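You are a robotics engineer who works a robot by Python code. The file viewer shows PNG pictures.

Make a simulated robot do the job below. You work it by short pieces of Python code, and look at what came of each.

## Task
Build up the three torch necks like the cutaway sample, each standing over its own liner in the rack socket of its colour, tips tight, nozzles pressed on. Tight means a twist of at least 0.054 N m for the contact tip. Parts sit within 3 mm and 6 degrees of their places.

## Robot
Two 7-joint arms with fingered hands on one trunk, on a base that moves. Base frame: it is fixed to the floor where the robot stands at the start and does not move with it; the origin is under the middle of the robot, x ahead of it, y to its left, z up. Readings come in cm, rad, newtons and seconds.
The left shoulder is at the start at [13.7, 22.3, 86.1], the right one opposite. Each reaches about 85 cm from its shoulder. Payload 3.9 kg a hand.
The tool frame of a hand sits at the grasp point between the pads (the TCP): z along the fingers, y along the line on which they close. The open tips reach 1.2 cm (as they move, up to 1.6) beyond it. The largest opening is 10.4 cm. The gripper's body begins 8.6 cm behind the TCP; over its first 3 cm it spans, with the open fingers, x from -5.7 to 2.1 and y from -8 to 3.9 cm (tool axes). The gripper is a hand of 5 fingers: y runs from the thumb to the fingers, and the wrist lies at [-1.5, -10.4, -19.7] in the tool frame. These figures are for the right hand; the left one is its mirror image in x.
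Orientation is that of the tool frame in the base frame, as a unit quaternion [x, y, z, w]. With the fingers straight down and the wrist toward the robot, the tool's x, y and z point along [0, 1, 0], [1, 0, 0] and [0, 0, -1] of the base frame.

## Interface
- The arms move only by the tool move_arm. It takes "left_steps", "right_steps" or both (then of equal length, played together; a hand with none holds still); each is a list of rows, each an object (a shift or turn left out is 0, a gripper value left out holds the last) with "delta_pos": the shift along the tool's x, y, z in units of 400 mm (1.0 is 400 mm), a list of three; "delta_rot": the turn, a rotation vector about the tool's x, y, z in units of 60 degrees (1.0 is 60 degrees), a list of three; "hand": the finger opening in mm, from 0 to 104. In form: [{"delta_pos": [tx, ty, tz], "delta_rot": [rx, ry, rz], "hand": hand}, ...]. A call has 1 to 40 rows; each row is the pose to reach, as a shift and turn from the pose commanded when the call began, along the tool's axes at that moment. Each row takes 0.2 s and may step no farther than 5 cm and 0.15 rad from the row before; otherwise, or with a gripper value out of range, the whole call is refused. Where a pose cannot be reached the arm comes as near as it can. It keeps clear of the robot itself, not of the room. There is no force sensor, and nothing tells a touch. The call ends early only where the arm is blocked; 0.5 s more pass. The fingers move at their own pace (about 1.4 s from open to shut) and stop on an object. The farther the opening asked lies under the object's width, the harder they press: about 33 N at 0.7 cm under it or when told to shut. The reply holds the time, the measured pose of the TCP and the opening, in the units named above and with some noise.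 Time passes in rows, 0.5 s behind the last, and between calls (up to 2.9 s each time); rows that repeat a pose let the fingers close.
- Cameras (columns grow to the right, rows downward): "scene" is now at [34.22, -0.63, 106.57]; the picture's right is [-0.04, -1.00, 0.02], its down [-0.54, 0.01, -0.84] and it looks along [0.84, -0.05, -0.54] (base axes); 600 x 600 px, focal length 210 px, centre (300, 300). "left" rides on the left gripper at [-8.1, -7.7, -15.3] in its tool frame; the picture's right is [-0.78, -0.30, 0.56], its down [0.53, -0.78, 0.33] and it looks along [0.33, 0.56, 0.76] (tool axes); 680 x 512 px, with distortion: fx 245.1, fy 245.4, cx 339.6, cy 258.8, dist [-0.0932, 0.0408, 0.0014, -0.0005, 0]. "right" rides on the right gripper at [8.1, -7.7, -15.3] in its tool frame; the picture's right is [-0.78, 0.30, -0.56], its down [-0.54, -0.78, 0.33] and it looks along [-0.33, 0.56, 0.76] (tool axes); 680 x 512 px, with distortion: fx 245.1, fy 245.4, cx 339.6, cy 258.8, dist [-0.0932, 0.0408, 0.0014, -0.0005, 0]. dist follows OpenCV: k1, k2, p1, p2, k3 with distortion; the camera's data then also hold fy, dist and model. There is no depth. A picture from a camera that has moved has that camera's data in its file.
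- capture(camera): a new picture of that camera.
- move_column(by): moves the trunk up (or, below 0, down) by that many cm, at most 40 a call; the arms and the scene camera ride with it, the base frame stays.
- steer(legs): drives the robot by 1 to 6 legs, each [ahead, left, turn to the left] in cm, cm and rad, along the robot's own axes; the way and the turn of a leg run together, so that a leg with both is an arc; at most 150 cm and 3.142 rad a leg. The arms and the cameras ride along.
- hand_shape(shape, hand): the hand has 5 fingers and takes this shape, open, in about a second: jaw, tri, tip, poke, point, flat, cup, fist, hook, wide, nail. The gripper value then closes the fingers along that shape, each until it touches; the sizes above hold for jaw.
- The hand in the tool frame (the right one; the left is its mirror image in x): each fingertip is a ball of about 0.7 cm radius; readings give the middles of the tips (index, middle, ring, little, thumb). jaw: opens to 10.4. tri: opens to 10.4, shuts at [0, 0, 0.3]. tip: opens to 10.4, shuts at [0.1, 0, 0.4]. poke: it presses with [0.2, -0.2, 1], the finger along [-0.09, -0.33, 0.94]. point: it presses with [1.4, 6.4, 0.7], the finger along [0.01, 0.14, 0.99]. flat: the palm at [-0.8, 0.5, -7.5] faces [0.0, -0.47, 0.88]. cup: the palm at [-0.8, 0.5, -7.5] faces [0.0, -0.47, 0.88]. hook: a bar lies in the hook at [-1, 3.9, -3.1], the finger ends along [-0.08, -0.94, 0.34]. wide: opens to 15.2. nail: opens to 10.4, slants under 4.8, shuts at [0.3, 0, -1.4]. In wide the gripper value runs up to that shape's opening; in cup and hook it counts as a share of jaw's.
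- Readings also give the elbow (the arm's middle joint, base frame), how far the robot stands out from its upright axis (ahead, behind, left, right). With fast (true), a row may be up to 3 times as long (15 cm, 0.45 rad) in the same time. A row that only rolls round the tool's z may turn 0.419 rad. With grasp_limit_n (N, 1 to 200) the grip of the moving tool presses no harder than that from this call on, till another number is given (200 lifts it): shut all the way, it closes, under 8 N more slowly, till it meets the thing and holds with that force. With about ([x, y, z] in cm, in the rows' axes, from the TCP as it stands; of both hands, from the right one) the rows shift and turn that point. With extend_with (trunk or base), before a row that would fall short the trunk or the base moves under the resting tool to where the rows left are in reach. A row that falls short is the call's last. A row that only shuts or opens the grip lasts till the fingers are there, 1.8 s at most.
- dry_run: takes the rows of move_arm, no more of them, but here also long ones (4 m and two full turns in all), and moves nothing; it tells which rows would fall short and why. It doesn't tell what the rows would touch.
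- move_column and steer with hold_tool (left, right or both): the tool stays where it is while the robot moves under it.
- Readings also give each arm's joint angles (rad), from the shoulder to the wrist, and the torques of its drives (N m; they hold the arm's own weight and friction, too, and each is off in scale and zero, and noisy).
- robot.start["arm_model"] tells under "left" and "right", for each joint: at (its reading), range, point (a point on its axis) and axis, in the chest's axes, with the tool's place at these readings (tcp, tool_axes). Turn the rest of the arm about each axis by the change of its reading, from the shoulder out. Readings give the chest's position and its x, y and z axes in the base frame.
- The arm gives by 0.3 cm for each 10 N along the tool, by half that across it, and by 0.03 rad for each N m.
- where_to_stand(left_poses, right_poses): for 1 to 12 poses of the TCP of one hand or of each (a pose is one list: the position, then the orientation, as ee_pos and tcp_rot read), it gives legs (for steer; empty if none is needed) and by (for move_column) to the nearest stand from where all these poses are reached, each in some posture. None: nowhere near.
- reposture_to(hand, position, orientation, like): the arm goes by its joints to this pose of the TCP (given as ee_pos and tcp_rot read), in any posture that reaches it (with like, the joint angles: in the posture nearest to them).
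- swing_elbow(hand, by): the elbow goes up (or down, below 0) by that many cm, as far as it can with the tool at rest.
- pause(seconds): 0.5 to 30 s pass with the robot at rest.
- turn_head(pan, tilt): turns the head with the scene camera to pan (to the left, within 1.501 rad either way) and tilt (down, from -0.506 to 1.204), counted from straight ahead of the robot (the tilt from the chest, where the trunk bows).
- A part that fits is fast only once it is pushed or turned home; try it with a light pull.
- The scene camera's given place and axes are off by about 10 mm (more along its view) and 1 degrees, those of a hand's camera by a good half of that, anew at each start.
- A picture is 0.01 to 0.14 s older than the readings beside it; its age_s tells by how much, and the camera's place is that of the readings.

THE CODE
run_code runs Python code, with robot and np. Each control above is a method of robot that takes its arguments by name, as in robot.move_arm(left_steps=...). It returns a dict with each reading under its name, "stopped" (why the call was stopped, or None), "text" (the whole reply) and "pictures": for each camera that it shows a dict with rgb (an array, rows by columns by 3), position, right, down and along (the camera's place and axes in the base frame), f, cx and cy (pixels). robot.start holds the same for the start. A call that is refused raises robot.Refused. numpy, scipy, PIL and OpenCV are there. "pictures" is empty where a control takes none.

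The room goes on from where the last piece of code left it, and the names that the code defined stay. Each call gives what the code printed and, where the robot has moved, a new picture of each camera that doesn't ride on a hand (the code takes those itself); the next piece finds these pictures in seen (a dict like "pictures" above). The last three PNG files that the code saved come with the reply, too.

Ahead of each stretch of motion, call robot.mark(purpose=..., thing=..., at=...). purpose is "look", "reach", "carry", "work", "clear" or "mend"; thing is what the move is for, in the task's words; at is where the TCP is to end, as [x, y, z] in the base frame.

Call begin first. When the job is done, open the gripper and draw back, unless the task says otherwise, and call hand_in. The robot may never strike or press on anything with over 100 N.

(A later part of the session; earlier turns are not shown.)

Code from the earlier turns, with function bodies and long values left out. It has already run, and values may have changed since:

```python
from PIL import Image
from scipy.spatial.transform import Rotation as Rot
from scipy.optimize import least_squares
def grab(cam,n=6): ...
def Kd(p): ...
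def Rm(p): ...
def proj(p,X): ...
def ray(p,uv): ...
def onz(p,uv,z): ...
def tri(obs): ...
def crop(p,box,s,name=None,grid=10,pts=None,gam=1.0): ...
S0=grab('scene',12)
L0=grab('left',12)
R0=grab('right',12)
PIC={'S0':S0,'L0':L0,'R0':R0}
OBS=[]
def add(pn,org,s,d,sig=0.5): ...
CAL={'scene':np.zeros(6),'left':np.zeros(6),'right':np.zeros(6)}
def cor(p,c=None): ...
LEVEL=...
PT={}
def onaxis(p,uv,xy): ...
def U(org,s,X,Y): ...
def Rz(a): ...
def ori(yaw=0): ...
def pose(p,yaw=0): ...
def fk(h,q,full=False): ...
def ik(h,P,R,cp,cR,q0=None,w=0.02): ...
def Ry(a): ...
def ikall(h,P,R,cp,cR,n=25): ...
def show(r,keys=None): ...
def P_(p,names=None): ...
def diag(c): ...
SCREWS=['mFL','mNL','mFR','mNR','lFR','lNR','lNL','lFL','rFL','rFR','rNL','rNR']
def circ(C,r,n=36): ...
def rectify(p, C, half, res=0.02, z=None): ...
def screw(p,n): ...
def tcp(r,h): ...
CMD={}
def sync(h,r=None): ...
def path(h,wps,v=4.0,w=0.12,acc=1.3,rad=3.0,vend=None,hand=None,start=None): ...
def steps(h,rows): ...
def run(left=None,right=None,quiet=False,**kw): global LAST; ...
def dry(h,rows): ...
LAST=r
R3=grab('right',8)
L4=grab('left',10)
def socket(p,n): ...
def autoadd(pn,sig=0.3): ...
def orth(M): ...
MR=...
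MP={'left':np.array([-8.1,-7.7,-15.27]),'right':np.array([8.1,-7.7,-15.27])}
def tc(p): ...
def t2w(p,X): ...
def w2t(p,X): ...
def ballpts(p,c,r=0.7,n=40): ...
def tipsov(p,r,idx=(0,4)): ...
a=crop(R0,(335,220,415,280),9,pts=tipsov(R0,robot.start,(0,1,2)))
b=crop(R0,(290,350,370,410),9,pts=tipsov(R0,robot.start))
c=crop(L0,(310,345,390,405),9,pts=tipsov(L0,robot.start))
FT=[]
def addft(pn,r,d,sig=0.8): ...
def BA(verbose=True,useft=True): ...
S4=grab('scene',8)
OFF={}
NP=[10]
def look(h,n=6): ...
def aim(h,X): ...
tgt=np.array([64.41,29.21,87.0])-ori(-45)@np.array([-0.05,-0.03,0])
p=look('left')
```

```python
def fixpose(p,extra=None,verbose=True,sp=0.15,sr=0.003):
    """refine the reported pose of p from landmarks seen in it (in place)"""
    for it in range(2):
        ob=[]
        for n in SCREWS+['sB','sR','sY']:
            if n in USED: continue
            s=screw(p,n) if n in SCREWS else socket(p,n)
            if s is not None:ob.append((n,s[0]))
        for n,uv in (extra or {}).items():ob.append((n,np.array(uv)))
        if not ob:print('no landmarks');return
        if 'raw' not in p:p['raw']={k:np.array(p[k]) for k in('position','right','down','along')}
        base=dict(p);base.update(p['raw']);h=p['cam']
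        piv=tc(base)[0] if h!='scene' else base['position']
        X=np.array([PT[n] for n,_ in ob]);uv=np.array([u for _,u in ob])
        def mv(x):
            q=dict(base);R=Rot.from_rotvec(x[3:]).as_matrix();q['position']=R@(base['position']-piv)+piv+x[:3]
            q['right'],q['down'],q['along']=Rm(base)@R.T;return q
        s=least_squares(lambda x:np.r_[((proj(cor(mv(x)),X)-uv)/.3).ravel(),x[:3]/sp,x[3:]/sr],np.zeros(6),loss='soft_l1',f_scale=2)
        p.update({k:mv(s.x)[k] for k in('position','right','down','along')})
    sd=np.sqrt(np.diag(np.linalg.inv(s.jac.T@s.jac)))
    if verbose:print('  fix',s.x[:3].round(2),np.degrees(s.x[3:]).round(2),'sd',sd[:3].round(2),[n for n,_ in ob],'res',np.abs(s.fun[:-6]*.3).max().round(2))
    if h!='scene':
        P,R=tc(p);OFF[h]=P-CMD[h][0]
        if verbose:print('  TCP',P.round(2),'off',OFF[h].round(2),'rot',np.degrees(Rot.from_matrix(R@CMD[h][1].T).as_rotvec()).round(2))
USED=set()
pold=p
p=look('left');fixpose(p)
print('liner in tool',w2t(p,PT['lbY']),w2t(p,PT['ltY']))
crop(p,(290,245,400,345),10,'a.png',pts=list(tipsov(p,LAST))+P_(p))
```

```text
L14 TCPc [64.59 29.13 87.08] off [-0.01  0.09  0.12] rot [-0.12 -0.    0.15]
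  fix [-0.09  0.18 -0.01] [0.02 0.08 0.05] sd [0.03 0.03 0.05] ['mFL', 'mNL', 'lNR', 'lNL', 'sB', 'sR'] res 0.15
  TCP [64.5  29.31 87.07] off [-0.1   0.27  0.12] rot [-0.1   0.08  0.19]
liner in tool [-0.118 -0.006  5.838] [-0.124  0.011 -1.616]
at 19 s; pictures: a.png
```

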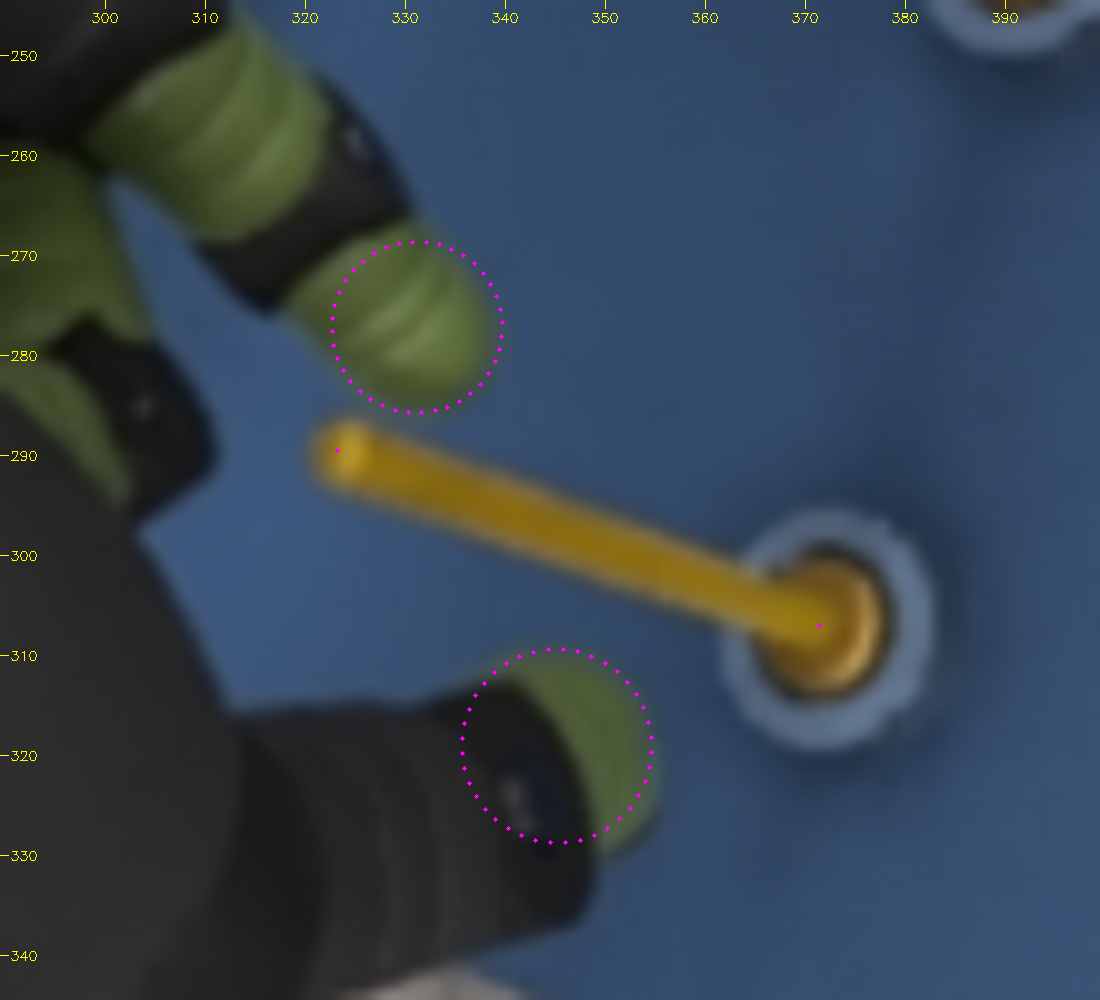

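```python
def grip(h,w,lim=None,n=1):
    kw={} if lim is None else dict(grasp_limit_n=lim)
    r=run(**{h:[(CMD[h][0],CMD[h][1],w)]*n},**kw);print('  tips',r[h+'_fingertips'][0],r[h+'_fingertips'][1],r[h+'_fingertips'][4]);return r
grip('left',0,7)
p=look('left');fixpose(p)
crop(p,(290,245,400,345),10,'a.png',pts=list(tipsov(p,LAST))+P_(p))
```

```text
left t 20.5 pos [64.66 29.37 87.23] err [0.06 0.33 0.27] rot err [-0.002 -0.001  0.005] w 0.0 q [1.569, 1.595, -2.026, 1.96, 1.808, -0.564, -0.677] tq [6.27, -0.55, 6.18, 0.47, 0.35, 0.76, -0.09]
  tips [-0.23, 0.38, 0.37] [0.78, -0.44, -4.81] [0.01, -1.02, 0.33]
L15 TCPc [64.61 29.12 87.11] off [0.01 0.08 0.15] rot [-0.1  -0.04  0.11]
  fix [-0.09  0.17  0.01] [0.03 0.1  0.04] sd [0.03 0.03 0.05] ['mFL', 'mNL', 'lNR', 'lNL', 'sB', 'sR'] res 0.18
  TCP [64.52 29.29 87.11] off [-0.08  0.25  0.16] rot [-0.08  0.06  0.15]
at 21 s; pictures: scene, a.png
```

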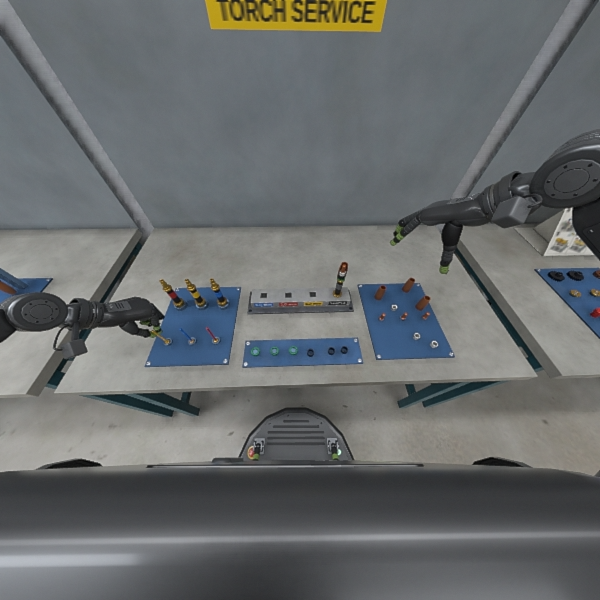

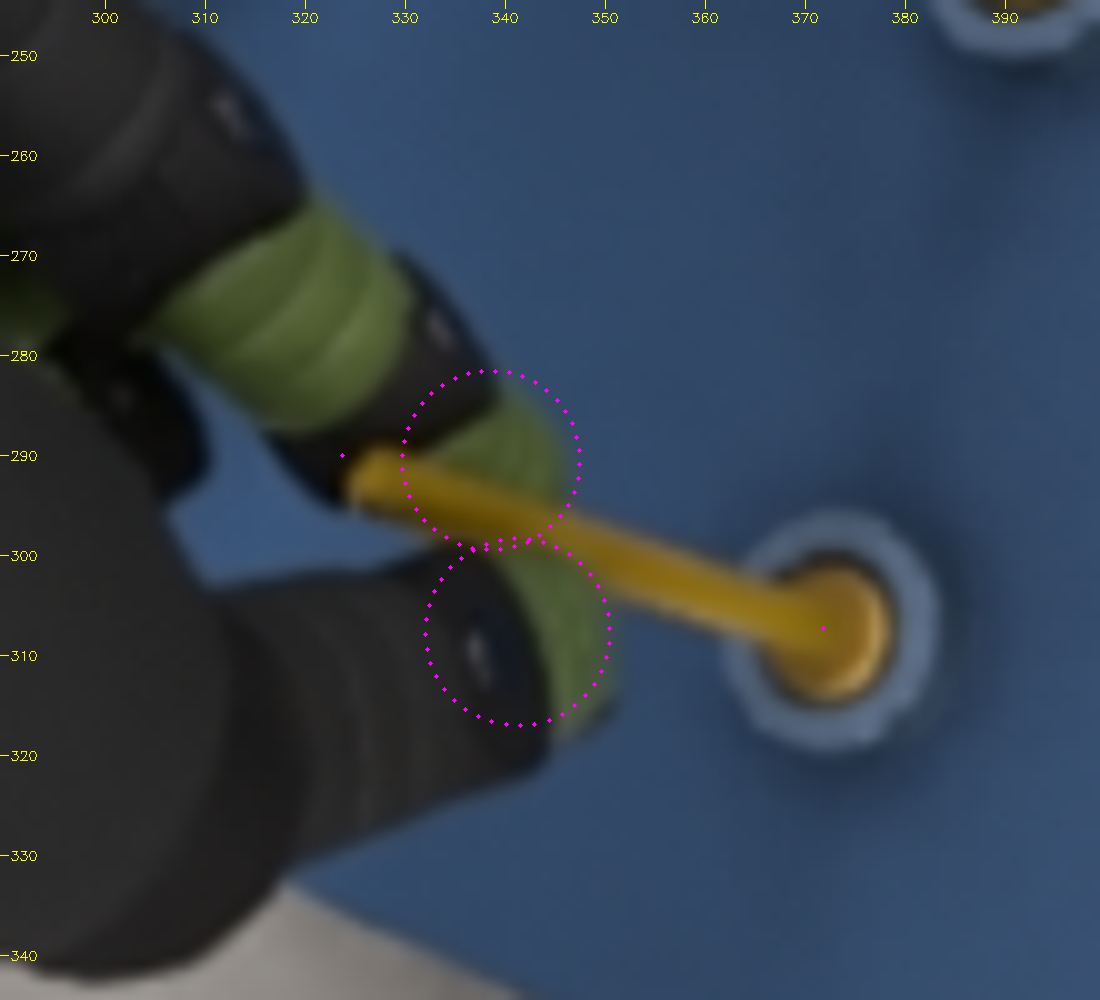

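```python
robot.mark(purpose='carry',thing='yellow liner',at=[80.1,-13.7,87.3])
run(left=path('left',[(CMD['left'][0]+[0,0,2.0],None)],v=1.0,acc=.6))
print(LAST['left_fingertips'])
p=look('left');fixpose(p)
crop(p,(290,245,400,345),10,'a.png',pts=list(tipsov(p,LAST))+P_(p))
```

```text
left t 21.8 pos [64.5  29.24 89.13] err [-0.1   0.2   0.17] rot err [0.    0.    0.005] w 0.0 q [1.59, 1.625, -1.983, 1.99, 1.794, -0.628, -0.644] tq [6.84, -1.54, 6.51, 0.59, 0.41, 0.78, -0.04]
[[-0.27, 0.37, 0.32], [0.84, -0.39, -4.91], [2.49, -0.76, -5.72], [3.66, -0.81, -6.34], [0.18, -0.58, 0.35]]
L16 TCPc [64.57 29.04 89.1 ] off [-0.03 -0.    0.14] rot [-0.06 -0.02  0.17]
  fix [-0.14  0.23 -0.07] [ 0.03  0.06 -0.01] sd [0.03 0.03 0.05] ['mFL', 'mNL', 'lNR', 'lNL', 'sB', 'sR', 'sY'] res 0.27
  TCP [64.43 29.26 89.03] off [-0.17  0.23  0.08] rot [-0.03  0.04  0.16]
at 22 s; pictures: scene, a.png
```

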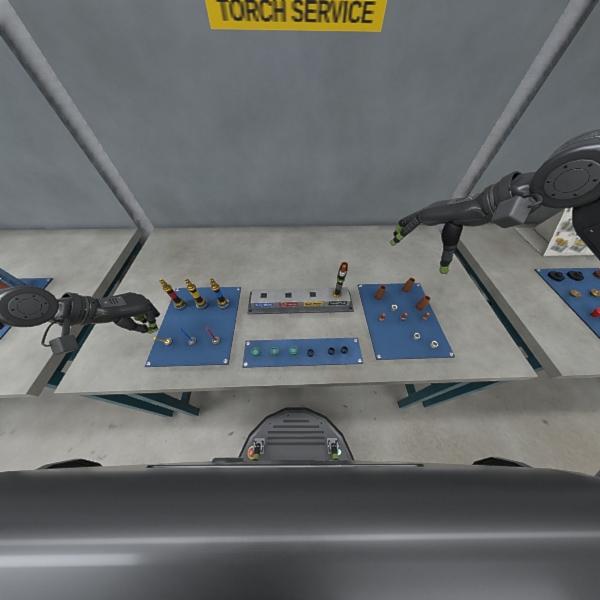

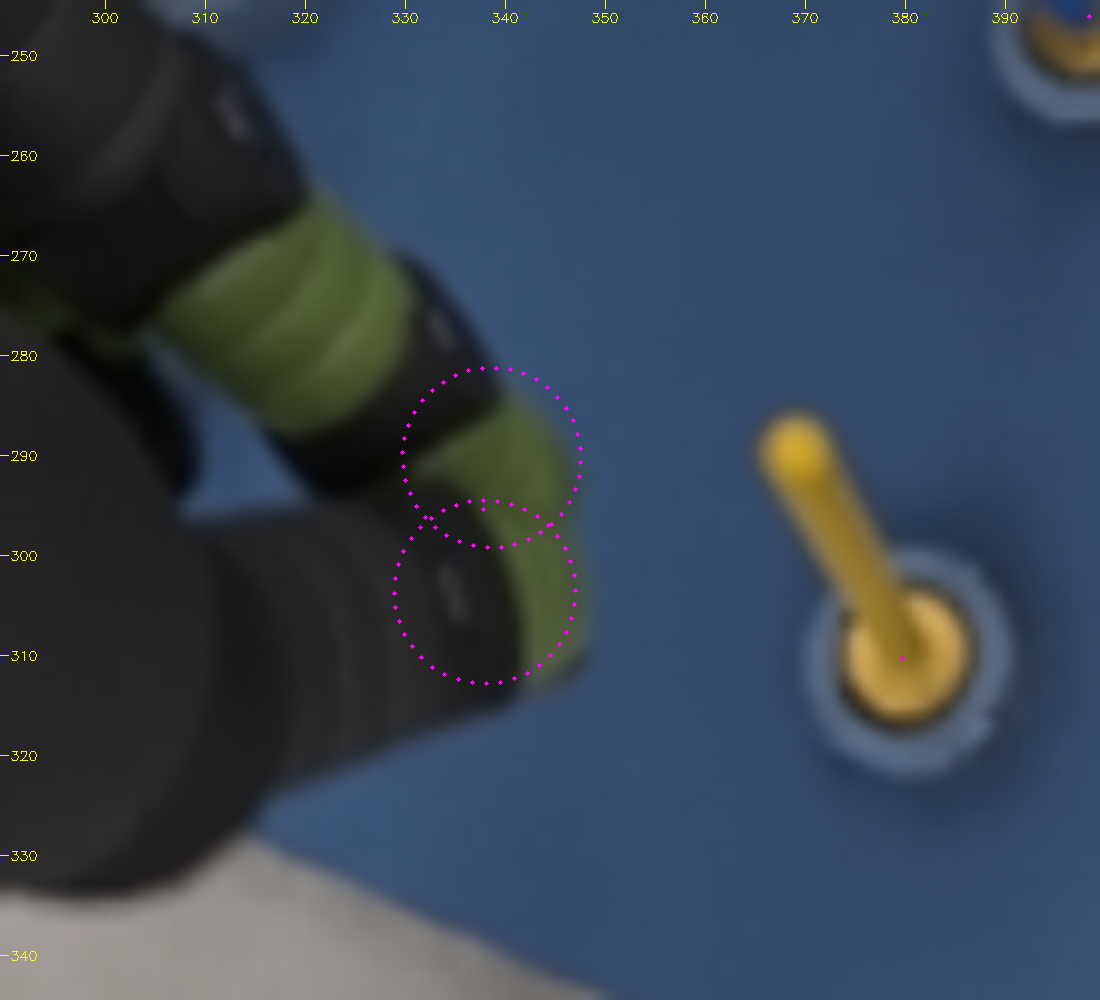

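```python
p=look('left',8);fixpose(p)
s=look('scene',8);fixpose(s,sp=0.3,sr=0.004)
a=crop(p,(330,260,410,340),10)
b=crop(s,(130,305,180,355),16)
Image.fromarray(np.hstack([a,b])).save('a.png')
print(LAST['left_fingertips'])
```

```text
L17 TCPc [64.53 29.1  88.99] off [-0.07  0.06  0.04] rot [-0.01 -0.01  0.21]
  fix [-0.11  0.11  0.06] [-0.03  0.05 -0.05] sd [0.03 0.03 0.05] ['mFL', 'mNL', 'lNR', 'lNL', 'sB', 'sR', 'sY'] res 0.18
  TCP [64.42 29.21 89.05] off [-0.18  0.17  0.1 ] rot [-0.04  0.04  0.16]
  fix [ 0.06 -0.08 -0.01] [ 0.   -0.04  0.03] sd [0.17 0.2  0.13] ['mNL', 'mNR', 'lFR', 'lNR', 'rNL', 'sB', 'sR', 'sY'] res 0.5
[[-0.27, 0.37, 0.32], [0.84, -0.39, -4.91], [2.49, -0.76, -5.72], [3.66, -0.81, -6.34], [0.18, -0.58, 0.35]]
at 25 s; pictures: a.png
```

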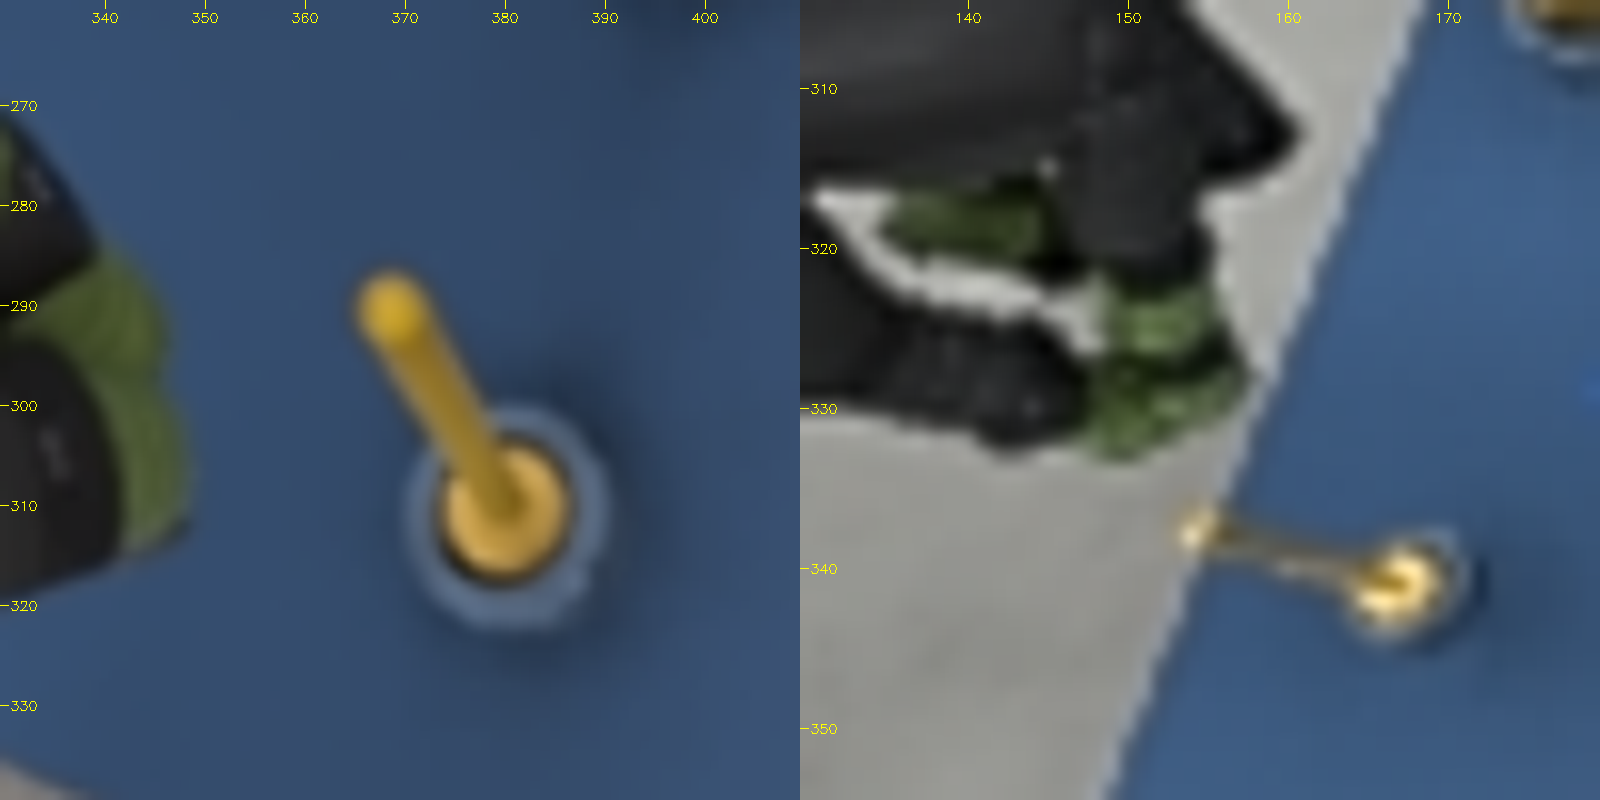

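```python
uT=U((330,260),10,392,309);uB=U((330,260),10,504,503)
sT=U((130,305),16,1192-800,533);sB_=U((130,305),16,1400-800,584)
T,res=tri([(cor(p),uT),(cor(s),sT)]);print(T,res)
B,res=tri([(cor(p),uB),(cor(s),sB_)]);print(B,res)
B=onz(cor(p),uB,81.4);print(B)
v=ray(cor(p),uT);o=cor(p)['position'];b=(o-B)@v;c=(o-B)@(o-B)-7.45**2;t=-b-np.sqrt(b*b-c);T2=o+t*v;print(T2,proj(cor(s),T2),sT)
d=(T2-B)/7.45;print(d,np.degrees(np.arccos(d[2])),ori(-45).T@d)
```

```text
[62.004 28.051 88.544] [array([0.2, 0. ]), array([-0. , -0.1])]
[64.314 29.114 81.472] [array([-0.3, -0.1]), array([-0. ,  0.1])]
[64.312 29.111 81.4  ]
[62.09  28.045 88.43 ] [[154.4   337.643]] [154.    337.812]
[-0.298 -0.143  0.944] 19.321936405430787 [-0.312 -0.11  -0.944]
at 25 s; pictures: none, as the robot has not moved
```

```python
Tt=(T+T2)/2;d=(Tt-B)/np.linalg.norm(Tt-B)
def tiltto(d,R): 
    a=np.cross([0,0,1.],d);return Rot.from_rotvec(a/np.linalg.norm(a)*np.arcsin(np.linalg.norm(a))).as_matrix()@R
Rg=tiltto(d,ori(-45));po=np.array([0.0,-0.15,0])
tgt=Tt-1.6*d-Rg@po
rows=path('left',[(aim('left',Tt+1.2*d-Rg@po),Rg),(aim('left',tgt),None)],v=1.4,w=0.08,acc=.6,rad=1.0,hand=18)
print(dry('left',rows))
robot.mark(purpose='mend',thing='yellow liner',at=tgt.tolist())
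run(left=rows)
print(LAST['left_fingertips'])
p=look('left');fixpose(p)
print('liner in tool',w2t(p,B),w2t(p,Tt))
crop(p,(290,245,400,345),10,'a.png',pts=list(tipsov(p,LAST))+list(proj(cor(p),[B,Tt])))
s=look('scene',8);fixpose(s,sp=0.3,sr=0.004)
crop(s,(130,305,180,355),16,'b.png',pts=proj(cor(s),np.vstack([t2w(p,np.array(LAST['left_fingertips'])[[0,4]]),B,Tt])))
```

```text
every row is in reach
left fingertips at the last pose, as now bent (base frame): [[62.9, 28.0, 86.6], [61.7, 28.4, 91.7], [62.3, 29.6, 93.0], [62.8, 30.4, 94.0], [62.5, 28.8, 86.6]]
left t 29.7 pos [62.7  28.26 87.13] err [-0.11  0.27  0.23] rot err [0.002 0.    0.002] w 1.79 q [1.578, 1.749, -2.182, 2.213, 0.867, -0.283, -0.082] tq [4.82, -0.56, 5.48, 2.0, -0.05, 1.07, 0.03]
[[-0.04, 1.54, 0.41], [0.86, -0.49, -4.72], [2.4, -0.56, -5.52], [3.66, -0.84, -6.21], [0.01, -1.67, 0.29]]
L19 TCPc [62.73 28.13 87.05] off [-0.08  0.13  0.16] rot [ 0.08 -0.01  0.02]
  fix [-0.14  0.07 -0.08] [0.1  0.11 0.01] sd [0.03 0.03 0.04] ['mFL', 'mNL', 'lNR', 'lNL', 'sB', 'sR'] res 0.25
  TCP [62.58 28.2  86.98] off [-0.23  0.2   0.08] rot [0.19 0.1  0.02]
liner in tool [ 0.013 -0.073  5.91 ] [ 0.02  -0.1   -1.606]
  fix [ 0.05 -0.07 -0.02] [ 0.01 -0.04  0.01] sd [0.17 0.2  0.13] ['mNL', 'mNR', 'lFR', 'lNR', 'rNL', 'sB', 'sR', 'sY'] res 0.46
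at 30 s; pictures: scene, a.png, b.png
```

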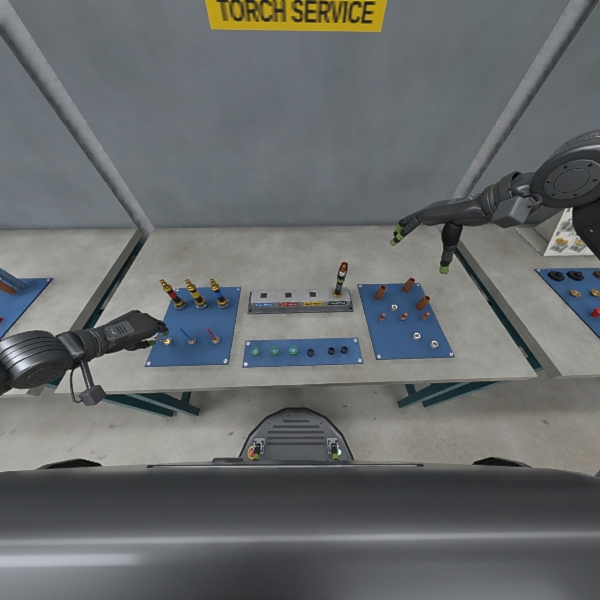

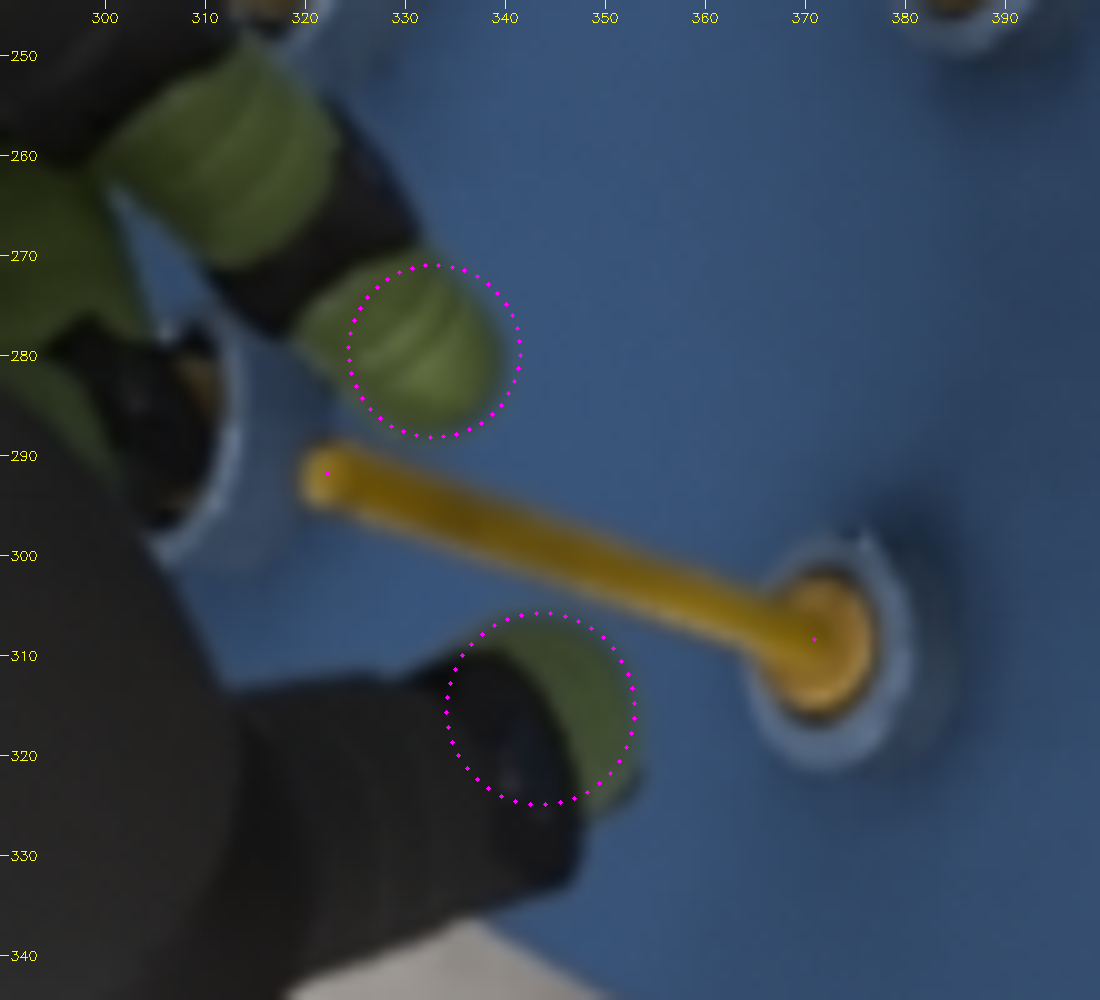

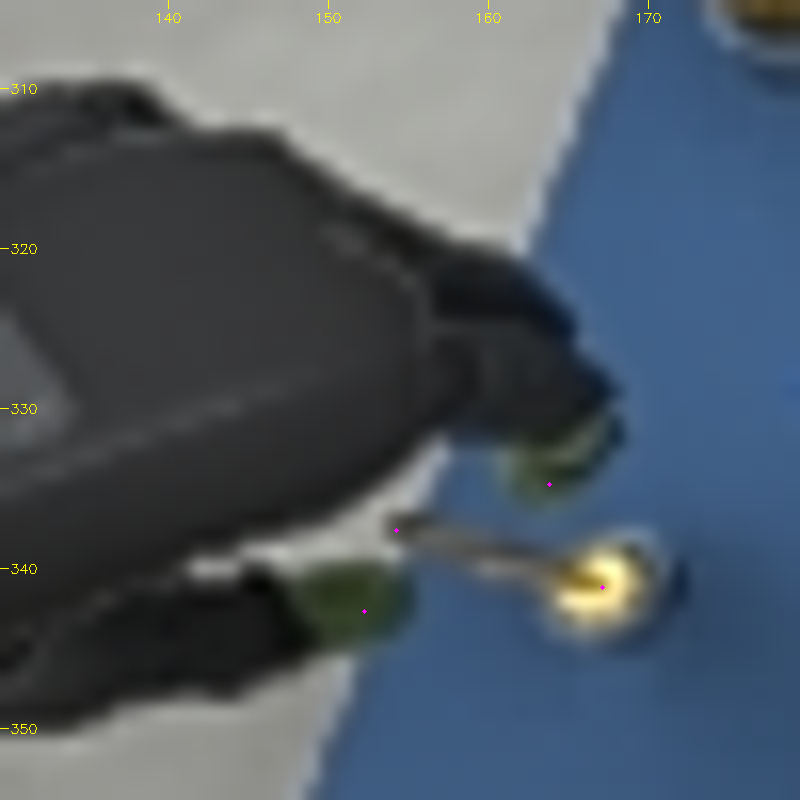

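```python
L19,S20=p,s
def tipsov2(p,hp,r,idx=(0,4),rad=(0.7,0.8)):
    h=hp['cam']
    return np.vstack([ballpts(p,c,rad[1] if i==4 else rad[0],24) for i,c in zip(idx,t2w(hp,np.array(r[h+'_fingertips'])[list(idx)]))])
a=crop(R0,(340,222,400,275),10,pts=tipsov2(R0,R0,robot.start,(0,1,2)))
b=crop(R0,(290,357,350,410),10,pts=tipsov2(R0,R0,robot.start))
c=crop(L0,(280,217,340,270),10,pts=tipsov2(L0,L0,robot.start,(0,1,2)))
d_=crop(L0,(325,347,385,400),10,pts=tipsov2(L0,L0,robot.start))
Image.fromarray(np.vstack([np.hstack([a,b]),np.hstack([c,d_])])).save('a.png')
crop(S0,(0,120,190,250),7,'b.png',pts=tipsov2(S0,L0,robot.start,(0,1,2,3,4)))
a=crop(S4,(125,308,165,340),20,pts=tipsov2(S4,L4,L4['r']))
b=crop(S20,(138,322,178,354),20,pts=tipsov2(S20,L19,L19['r']))
Image.fromarray(np.hstack([a,b])).save('c.png')
```

```text
at 30 s; pictures: a.png, b.png, c.png
```

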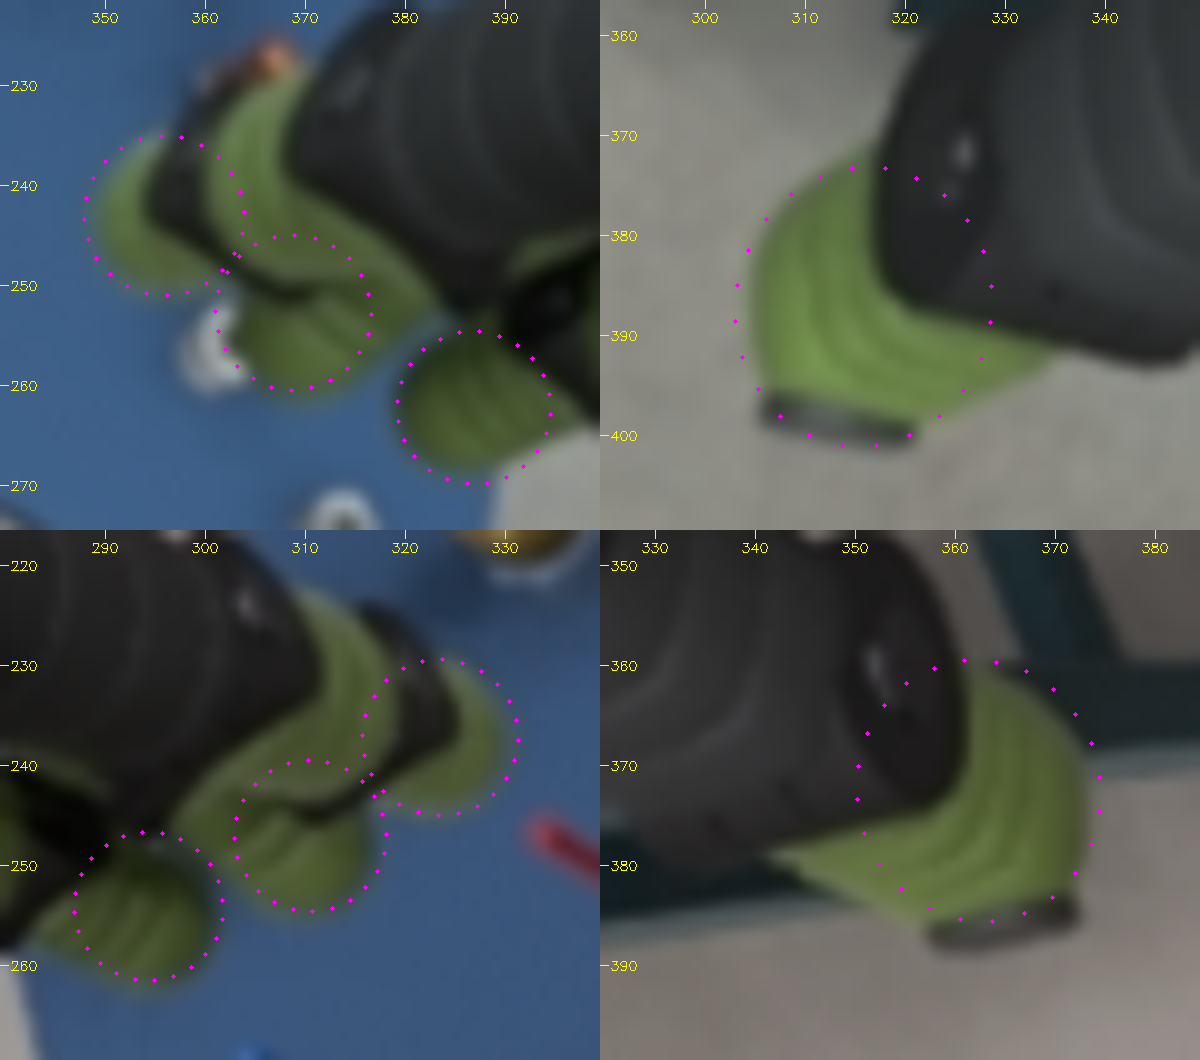

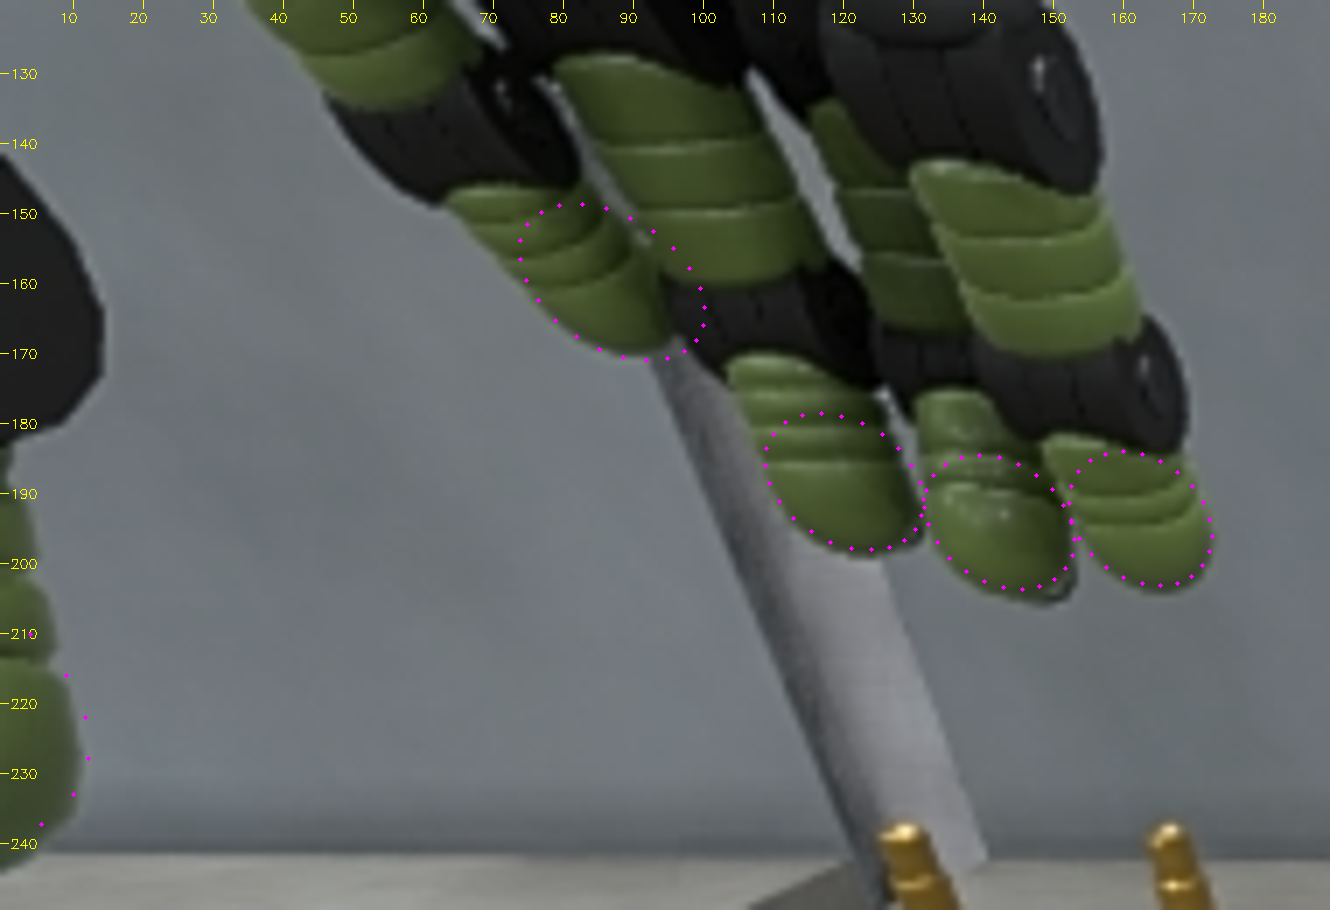

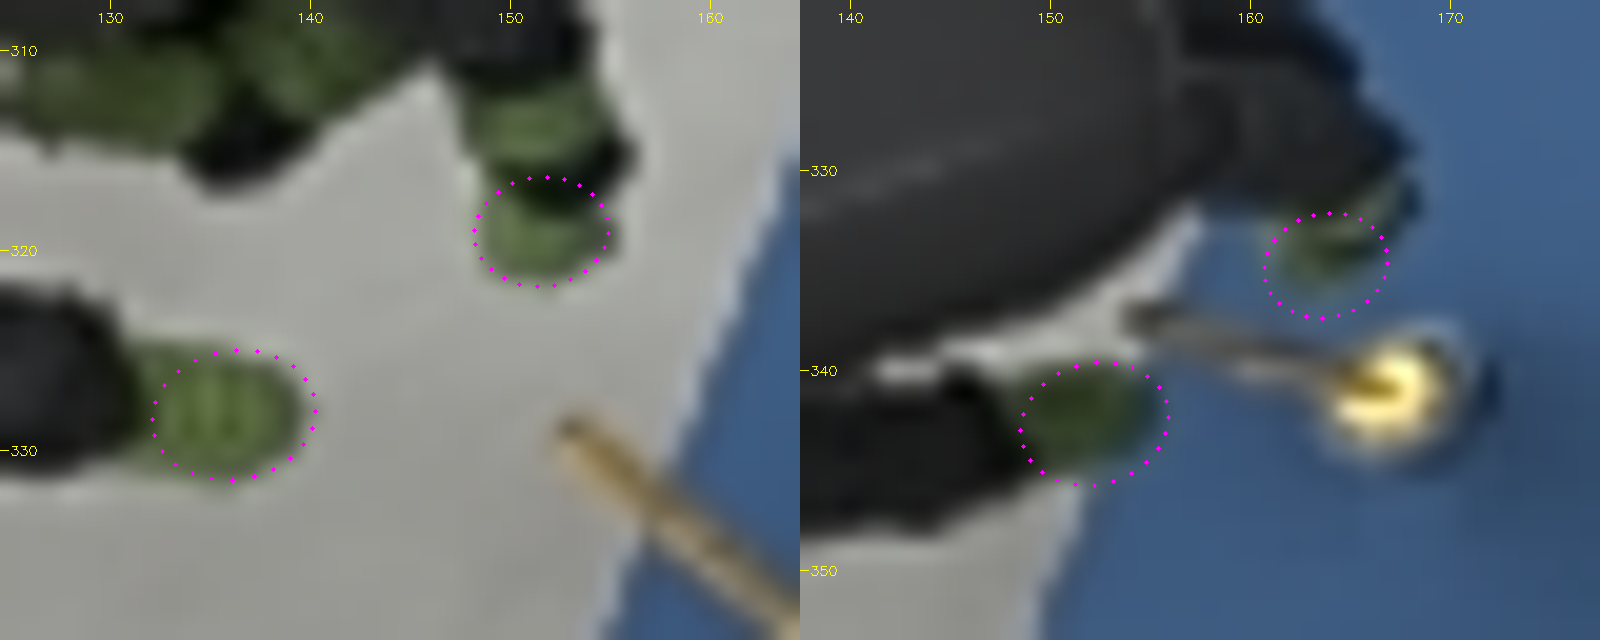

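```python
grip('left',4,3)
p=look('left');fixpose(p)
crop(p,(290,245,400,345),10,'a.png',pts=list(tipsov(p,LAST))+list(proj(cor(p),[B,Tt])))
```

```text
left t 30.8 pos [62.71 28.26 87.16] err [-0.1   0.27  0.26] rot err [ 0.    -0.001  0.002] w 0.44 q [1.578, 1.749, -2.182, 2.213, 0.867, -0.283, -0.082] tq [3.93, -0.5, 5.66, 1.95, 0.07, 0.91, -0.05]
  tips [-0.07, 0.94, 0.38] [0.86, -0.49, -4.72] [0.02, -0.93, 0.3]
L21 TCPc [62.73 28.13 87.08] off [-0.08  0.14  0.19] rot [ 0.1  -0.05  0.02]
  fix [-0.13  0.07 -0.1 ] [ 0.08  0.08 -0.02] sd [0.03 0.03 0.04] ['mFL', 'mNL', 'lNR', 'lNL', 'sB', 'sR'] res 0.17
  TCP [62.6  28.2  86.99] off [-0.21  0.21  0.09] rot [ 0.18  0.03 -0.  ]
at 31 s; pictures: scene, a.png
```

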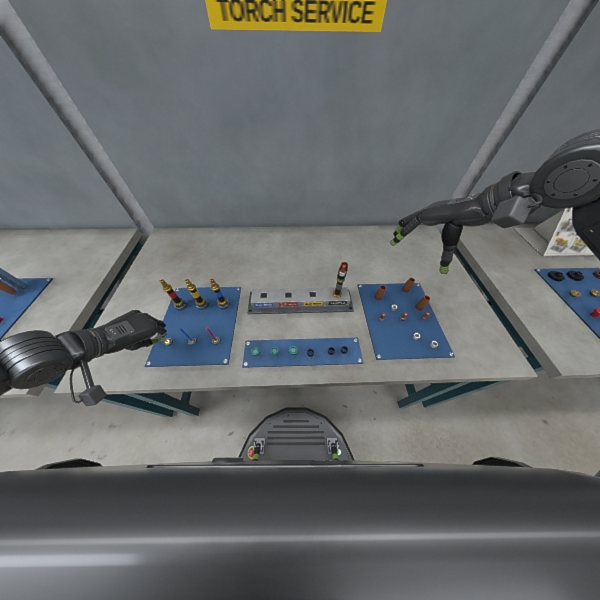

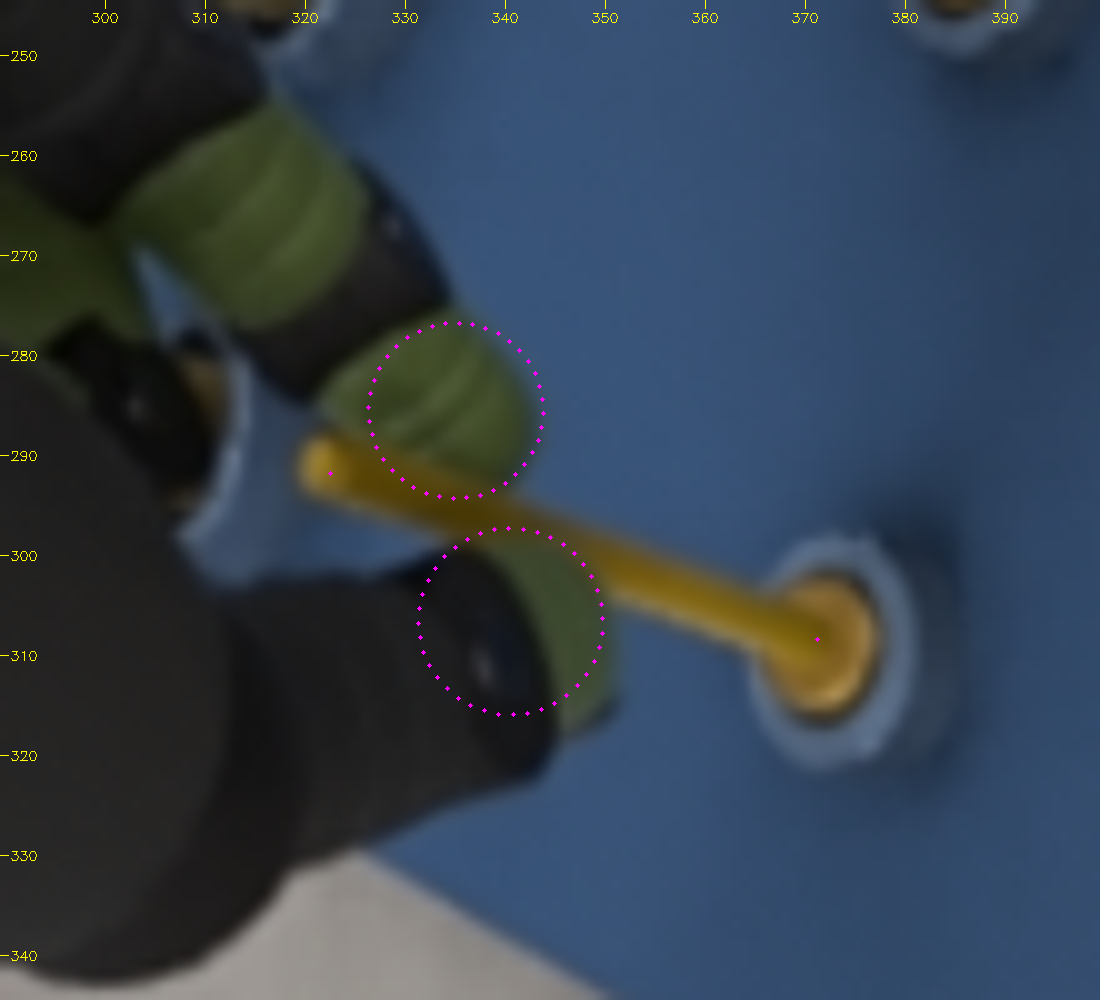

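```python
robot.mark(purpose='carry',thing='yellow liner',at=[80.1,-13.7,87.3])
run(left=path('left',[(CMD['left'][0]+2.0*d,None)],v=0.8,acc=.5))
print(LAST['left_fingertips'])
p=look('left');fixpose(p)
crop(p,(290,245,400,345),10,'a.png',pts=list(tipsov(p,LAST))+list(proj(cor(p),[B,Tt])))
```

```text
left t 32.0 pos [62.14 27.88 89.  ] err [-0.07  0.17  0.22] rot err [0.002 0.    0.002] w 0.36 q [1.541, 1.794, -2.093, 2.265, 0.962, -0.333, -0.161] tq [4.18, -0.89, 5.93, 1.78, -0.01, 0.92, 0.02]
[[-0.11, 0.94, 0.42], [0.86, -0.49, -4.72], [2.4, -0.56, -5.52], [3.57, -0.84, -6.2], [0.02, -0.93, 0.3]]
L22 TCPc [62.25 27.81 88.89] off [0.04 0.1  0.1 ] rot [ 0.12 -0.01  0.04]
  fix [-0.23  0.06 -0.04] [ 0.08  0.08 -0.01] sd [0.03 0.03 0.04] ['mFL', 'mNL', 'lNR', 'lNL', 'sB', 'sR', 'sY'] res 0.22
  TCP [62.02 27.87 88.85] off [-0.19  0.16  0.06] rot [0.2  0.07 0.03]
at 32 s; pictures: scene, a.png
```

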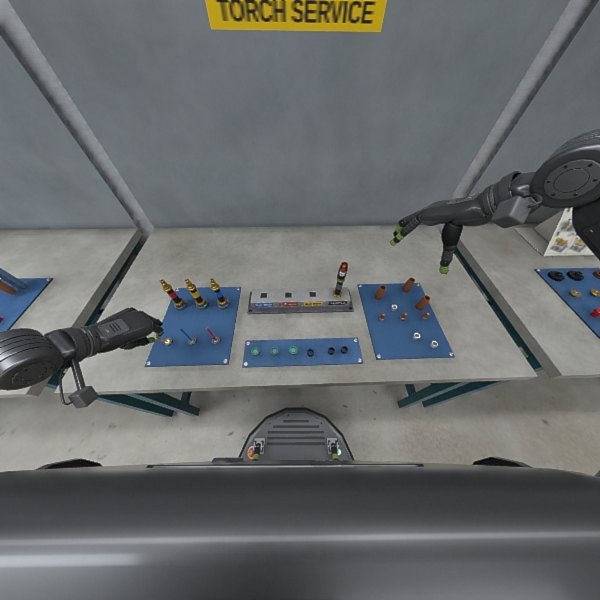

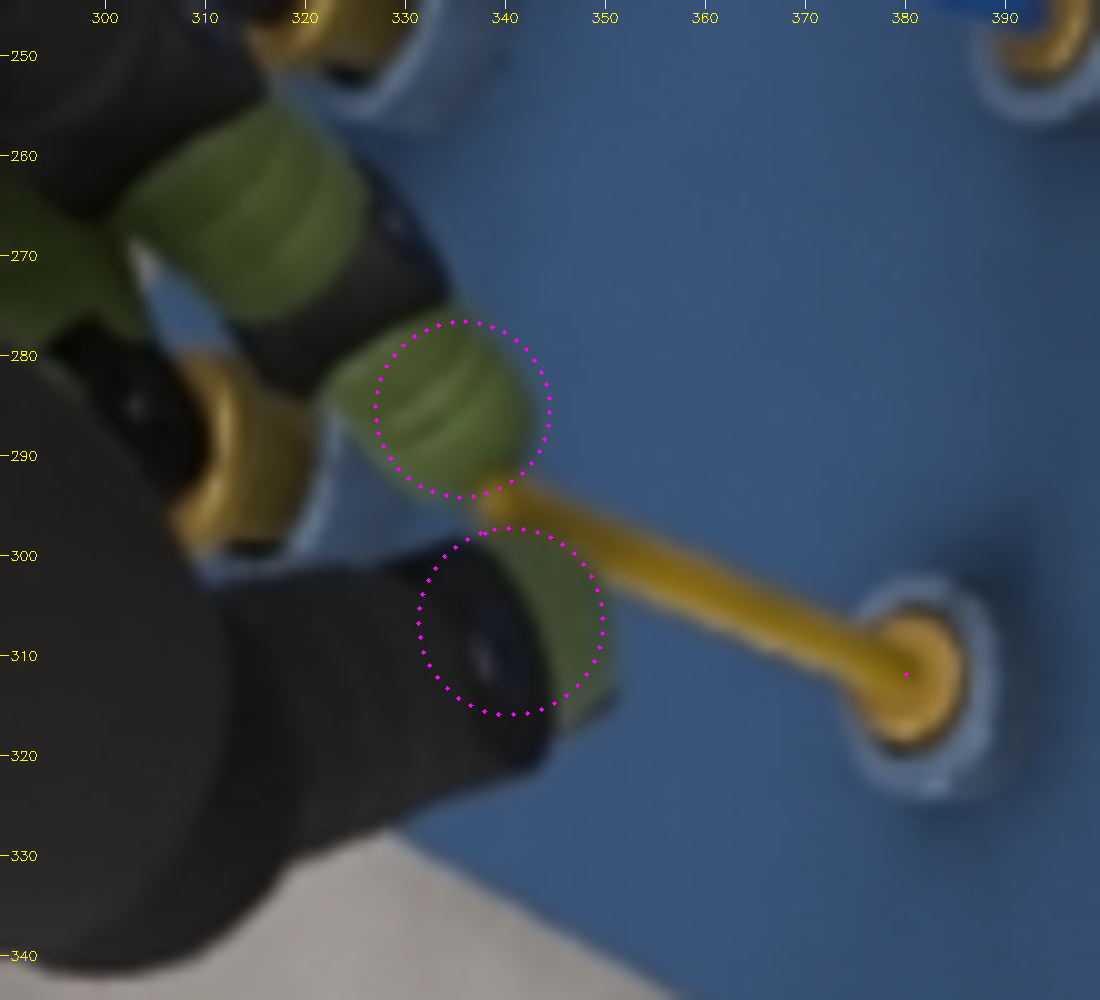

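```python
def rodtop(p,uT,B,L=7.5):
    q=cor(p);v=ray(q,uT);o=q['position'];b=(o-B)@v;c=(o-B)@(o-B)-L**2;return o+(-b-np.sqrt(b*b-c))*v
T3=rodtop(p,U((290,245),10,503,497),B,np.linalg.norm(Tt-B));print(T3,w2t(p,T3),w2t(p,B))
d=(T3-B)/np.linalg.norm(T3-B);print(np.degrees(np.arccos(d[2])))
Rg=CMD['left'][1];po=np.array([-0.02,-0.02,0])
tgt=T3-1.7*d-Rg@po
robot.mark(purpose='mend',thing='yellow liner',at=tgt.tolist())
P0=CMD['left'][0]
run(left=[(P0,Rg,13)]*2+path('left',[(aim('left',tgt),None)],v=0.8,acc=.5))
print(LAST['left_fingertips'])
p=look('left');fixpose(p)
print('liner in tool',w2t(p,B),w2t(p,T3))
crop(p,(290,245,400,345),10,'a.png',pts=list(tipsov(p,LAST))+list(proj(cor(p),[B,T3])))
```

```text
[62.015 27.743 88.425] [-0.222  0.046  0.378] [ 0.015 -0.12   7.889]
20.83883243001416
left t 34.1 pos [62.78 28.   86.91] err [0.03 0.11 0.13] rot err [0.002 0.    0.002] w 1.05 q [1.567, 1.744, -2.18, 2.213, 0.838, -0.279, -0.051] tq [4.79, -0.9, 5.41, 1.71, -0.06, 1.02, 0.03]
[[0.01, 1.32, 0.39], [0.86, -0.49, -4.72], [2.4, -0.56, -5.52], [3.57, -0.84, -6.2], [0.08, -1.36, 0.33]]
L23 TCPc [62.77 27.87 86.93] off [ 0.01 -0.02  0.14] rot [ 0.11 -0.05 -0.01]
  fix [-0.18  0.21 -0.08] [0.08 0.13 0.04] sd [0.03 0.03 0.04] ['mFL', 'mNL', 'lNR', 'lNL', 'sB', 'sR'] res 0.29
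  TCP [62.58 28.09 86.85] off [-0.17  0.2   0.06] rot [0.19 0.08 0.04]
liner in tool [ 0.128 -0.137  5.803] [-0.111  0.027 -1.707]
at 34 s; pictures: scene, a.png
```

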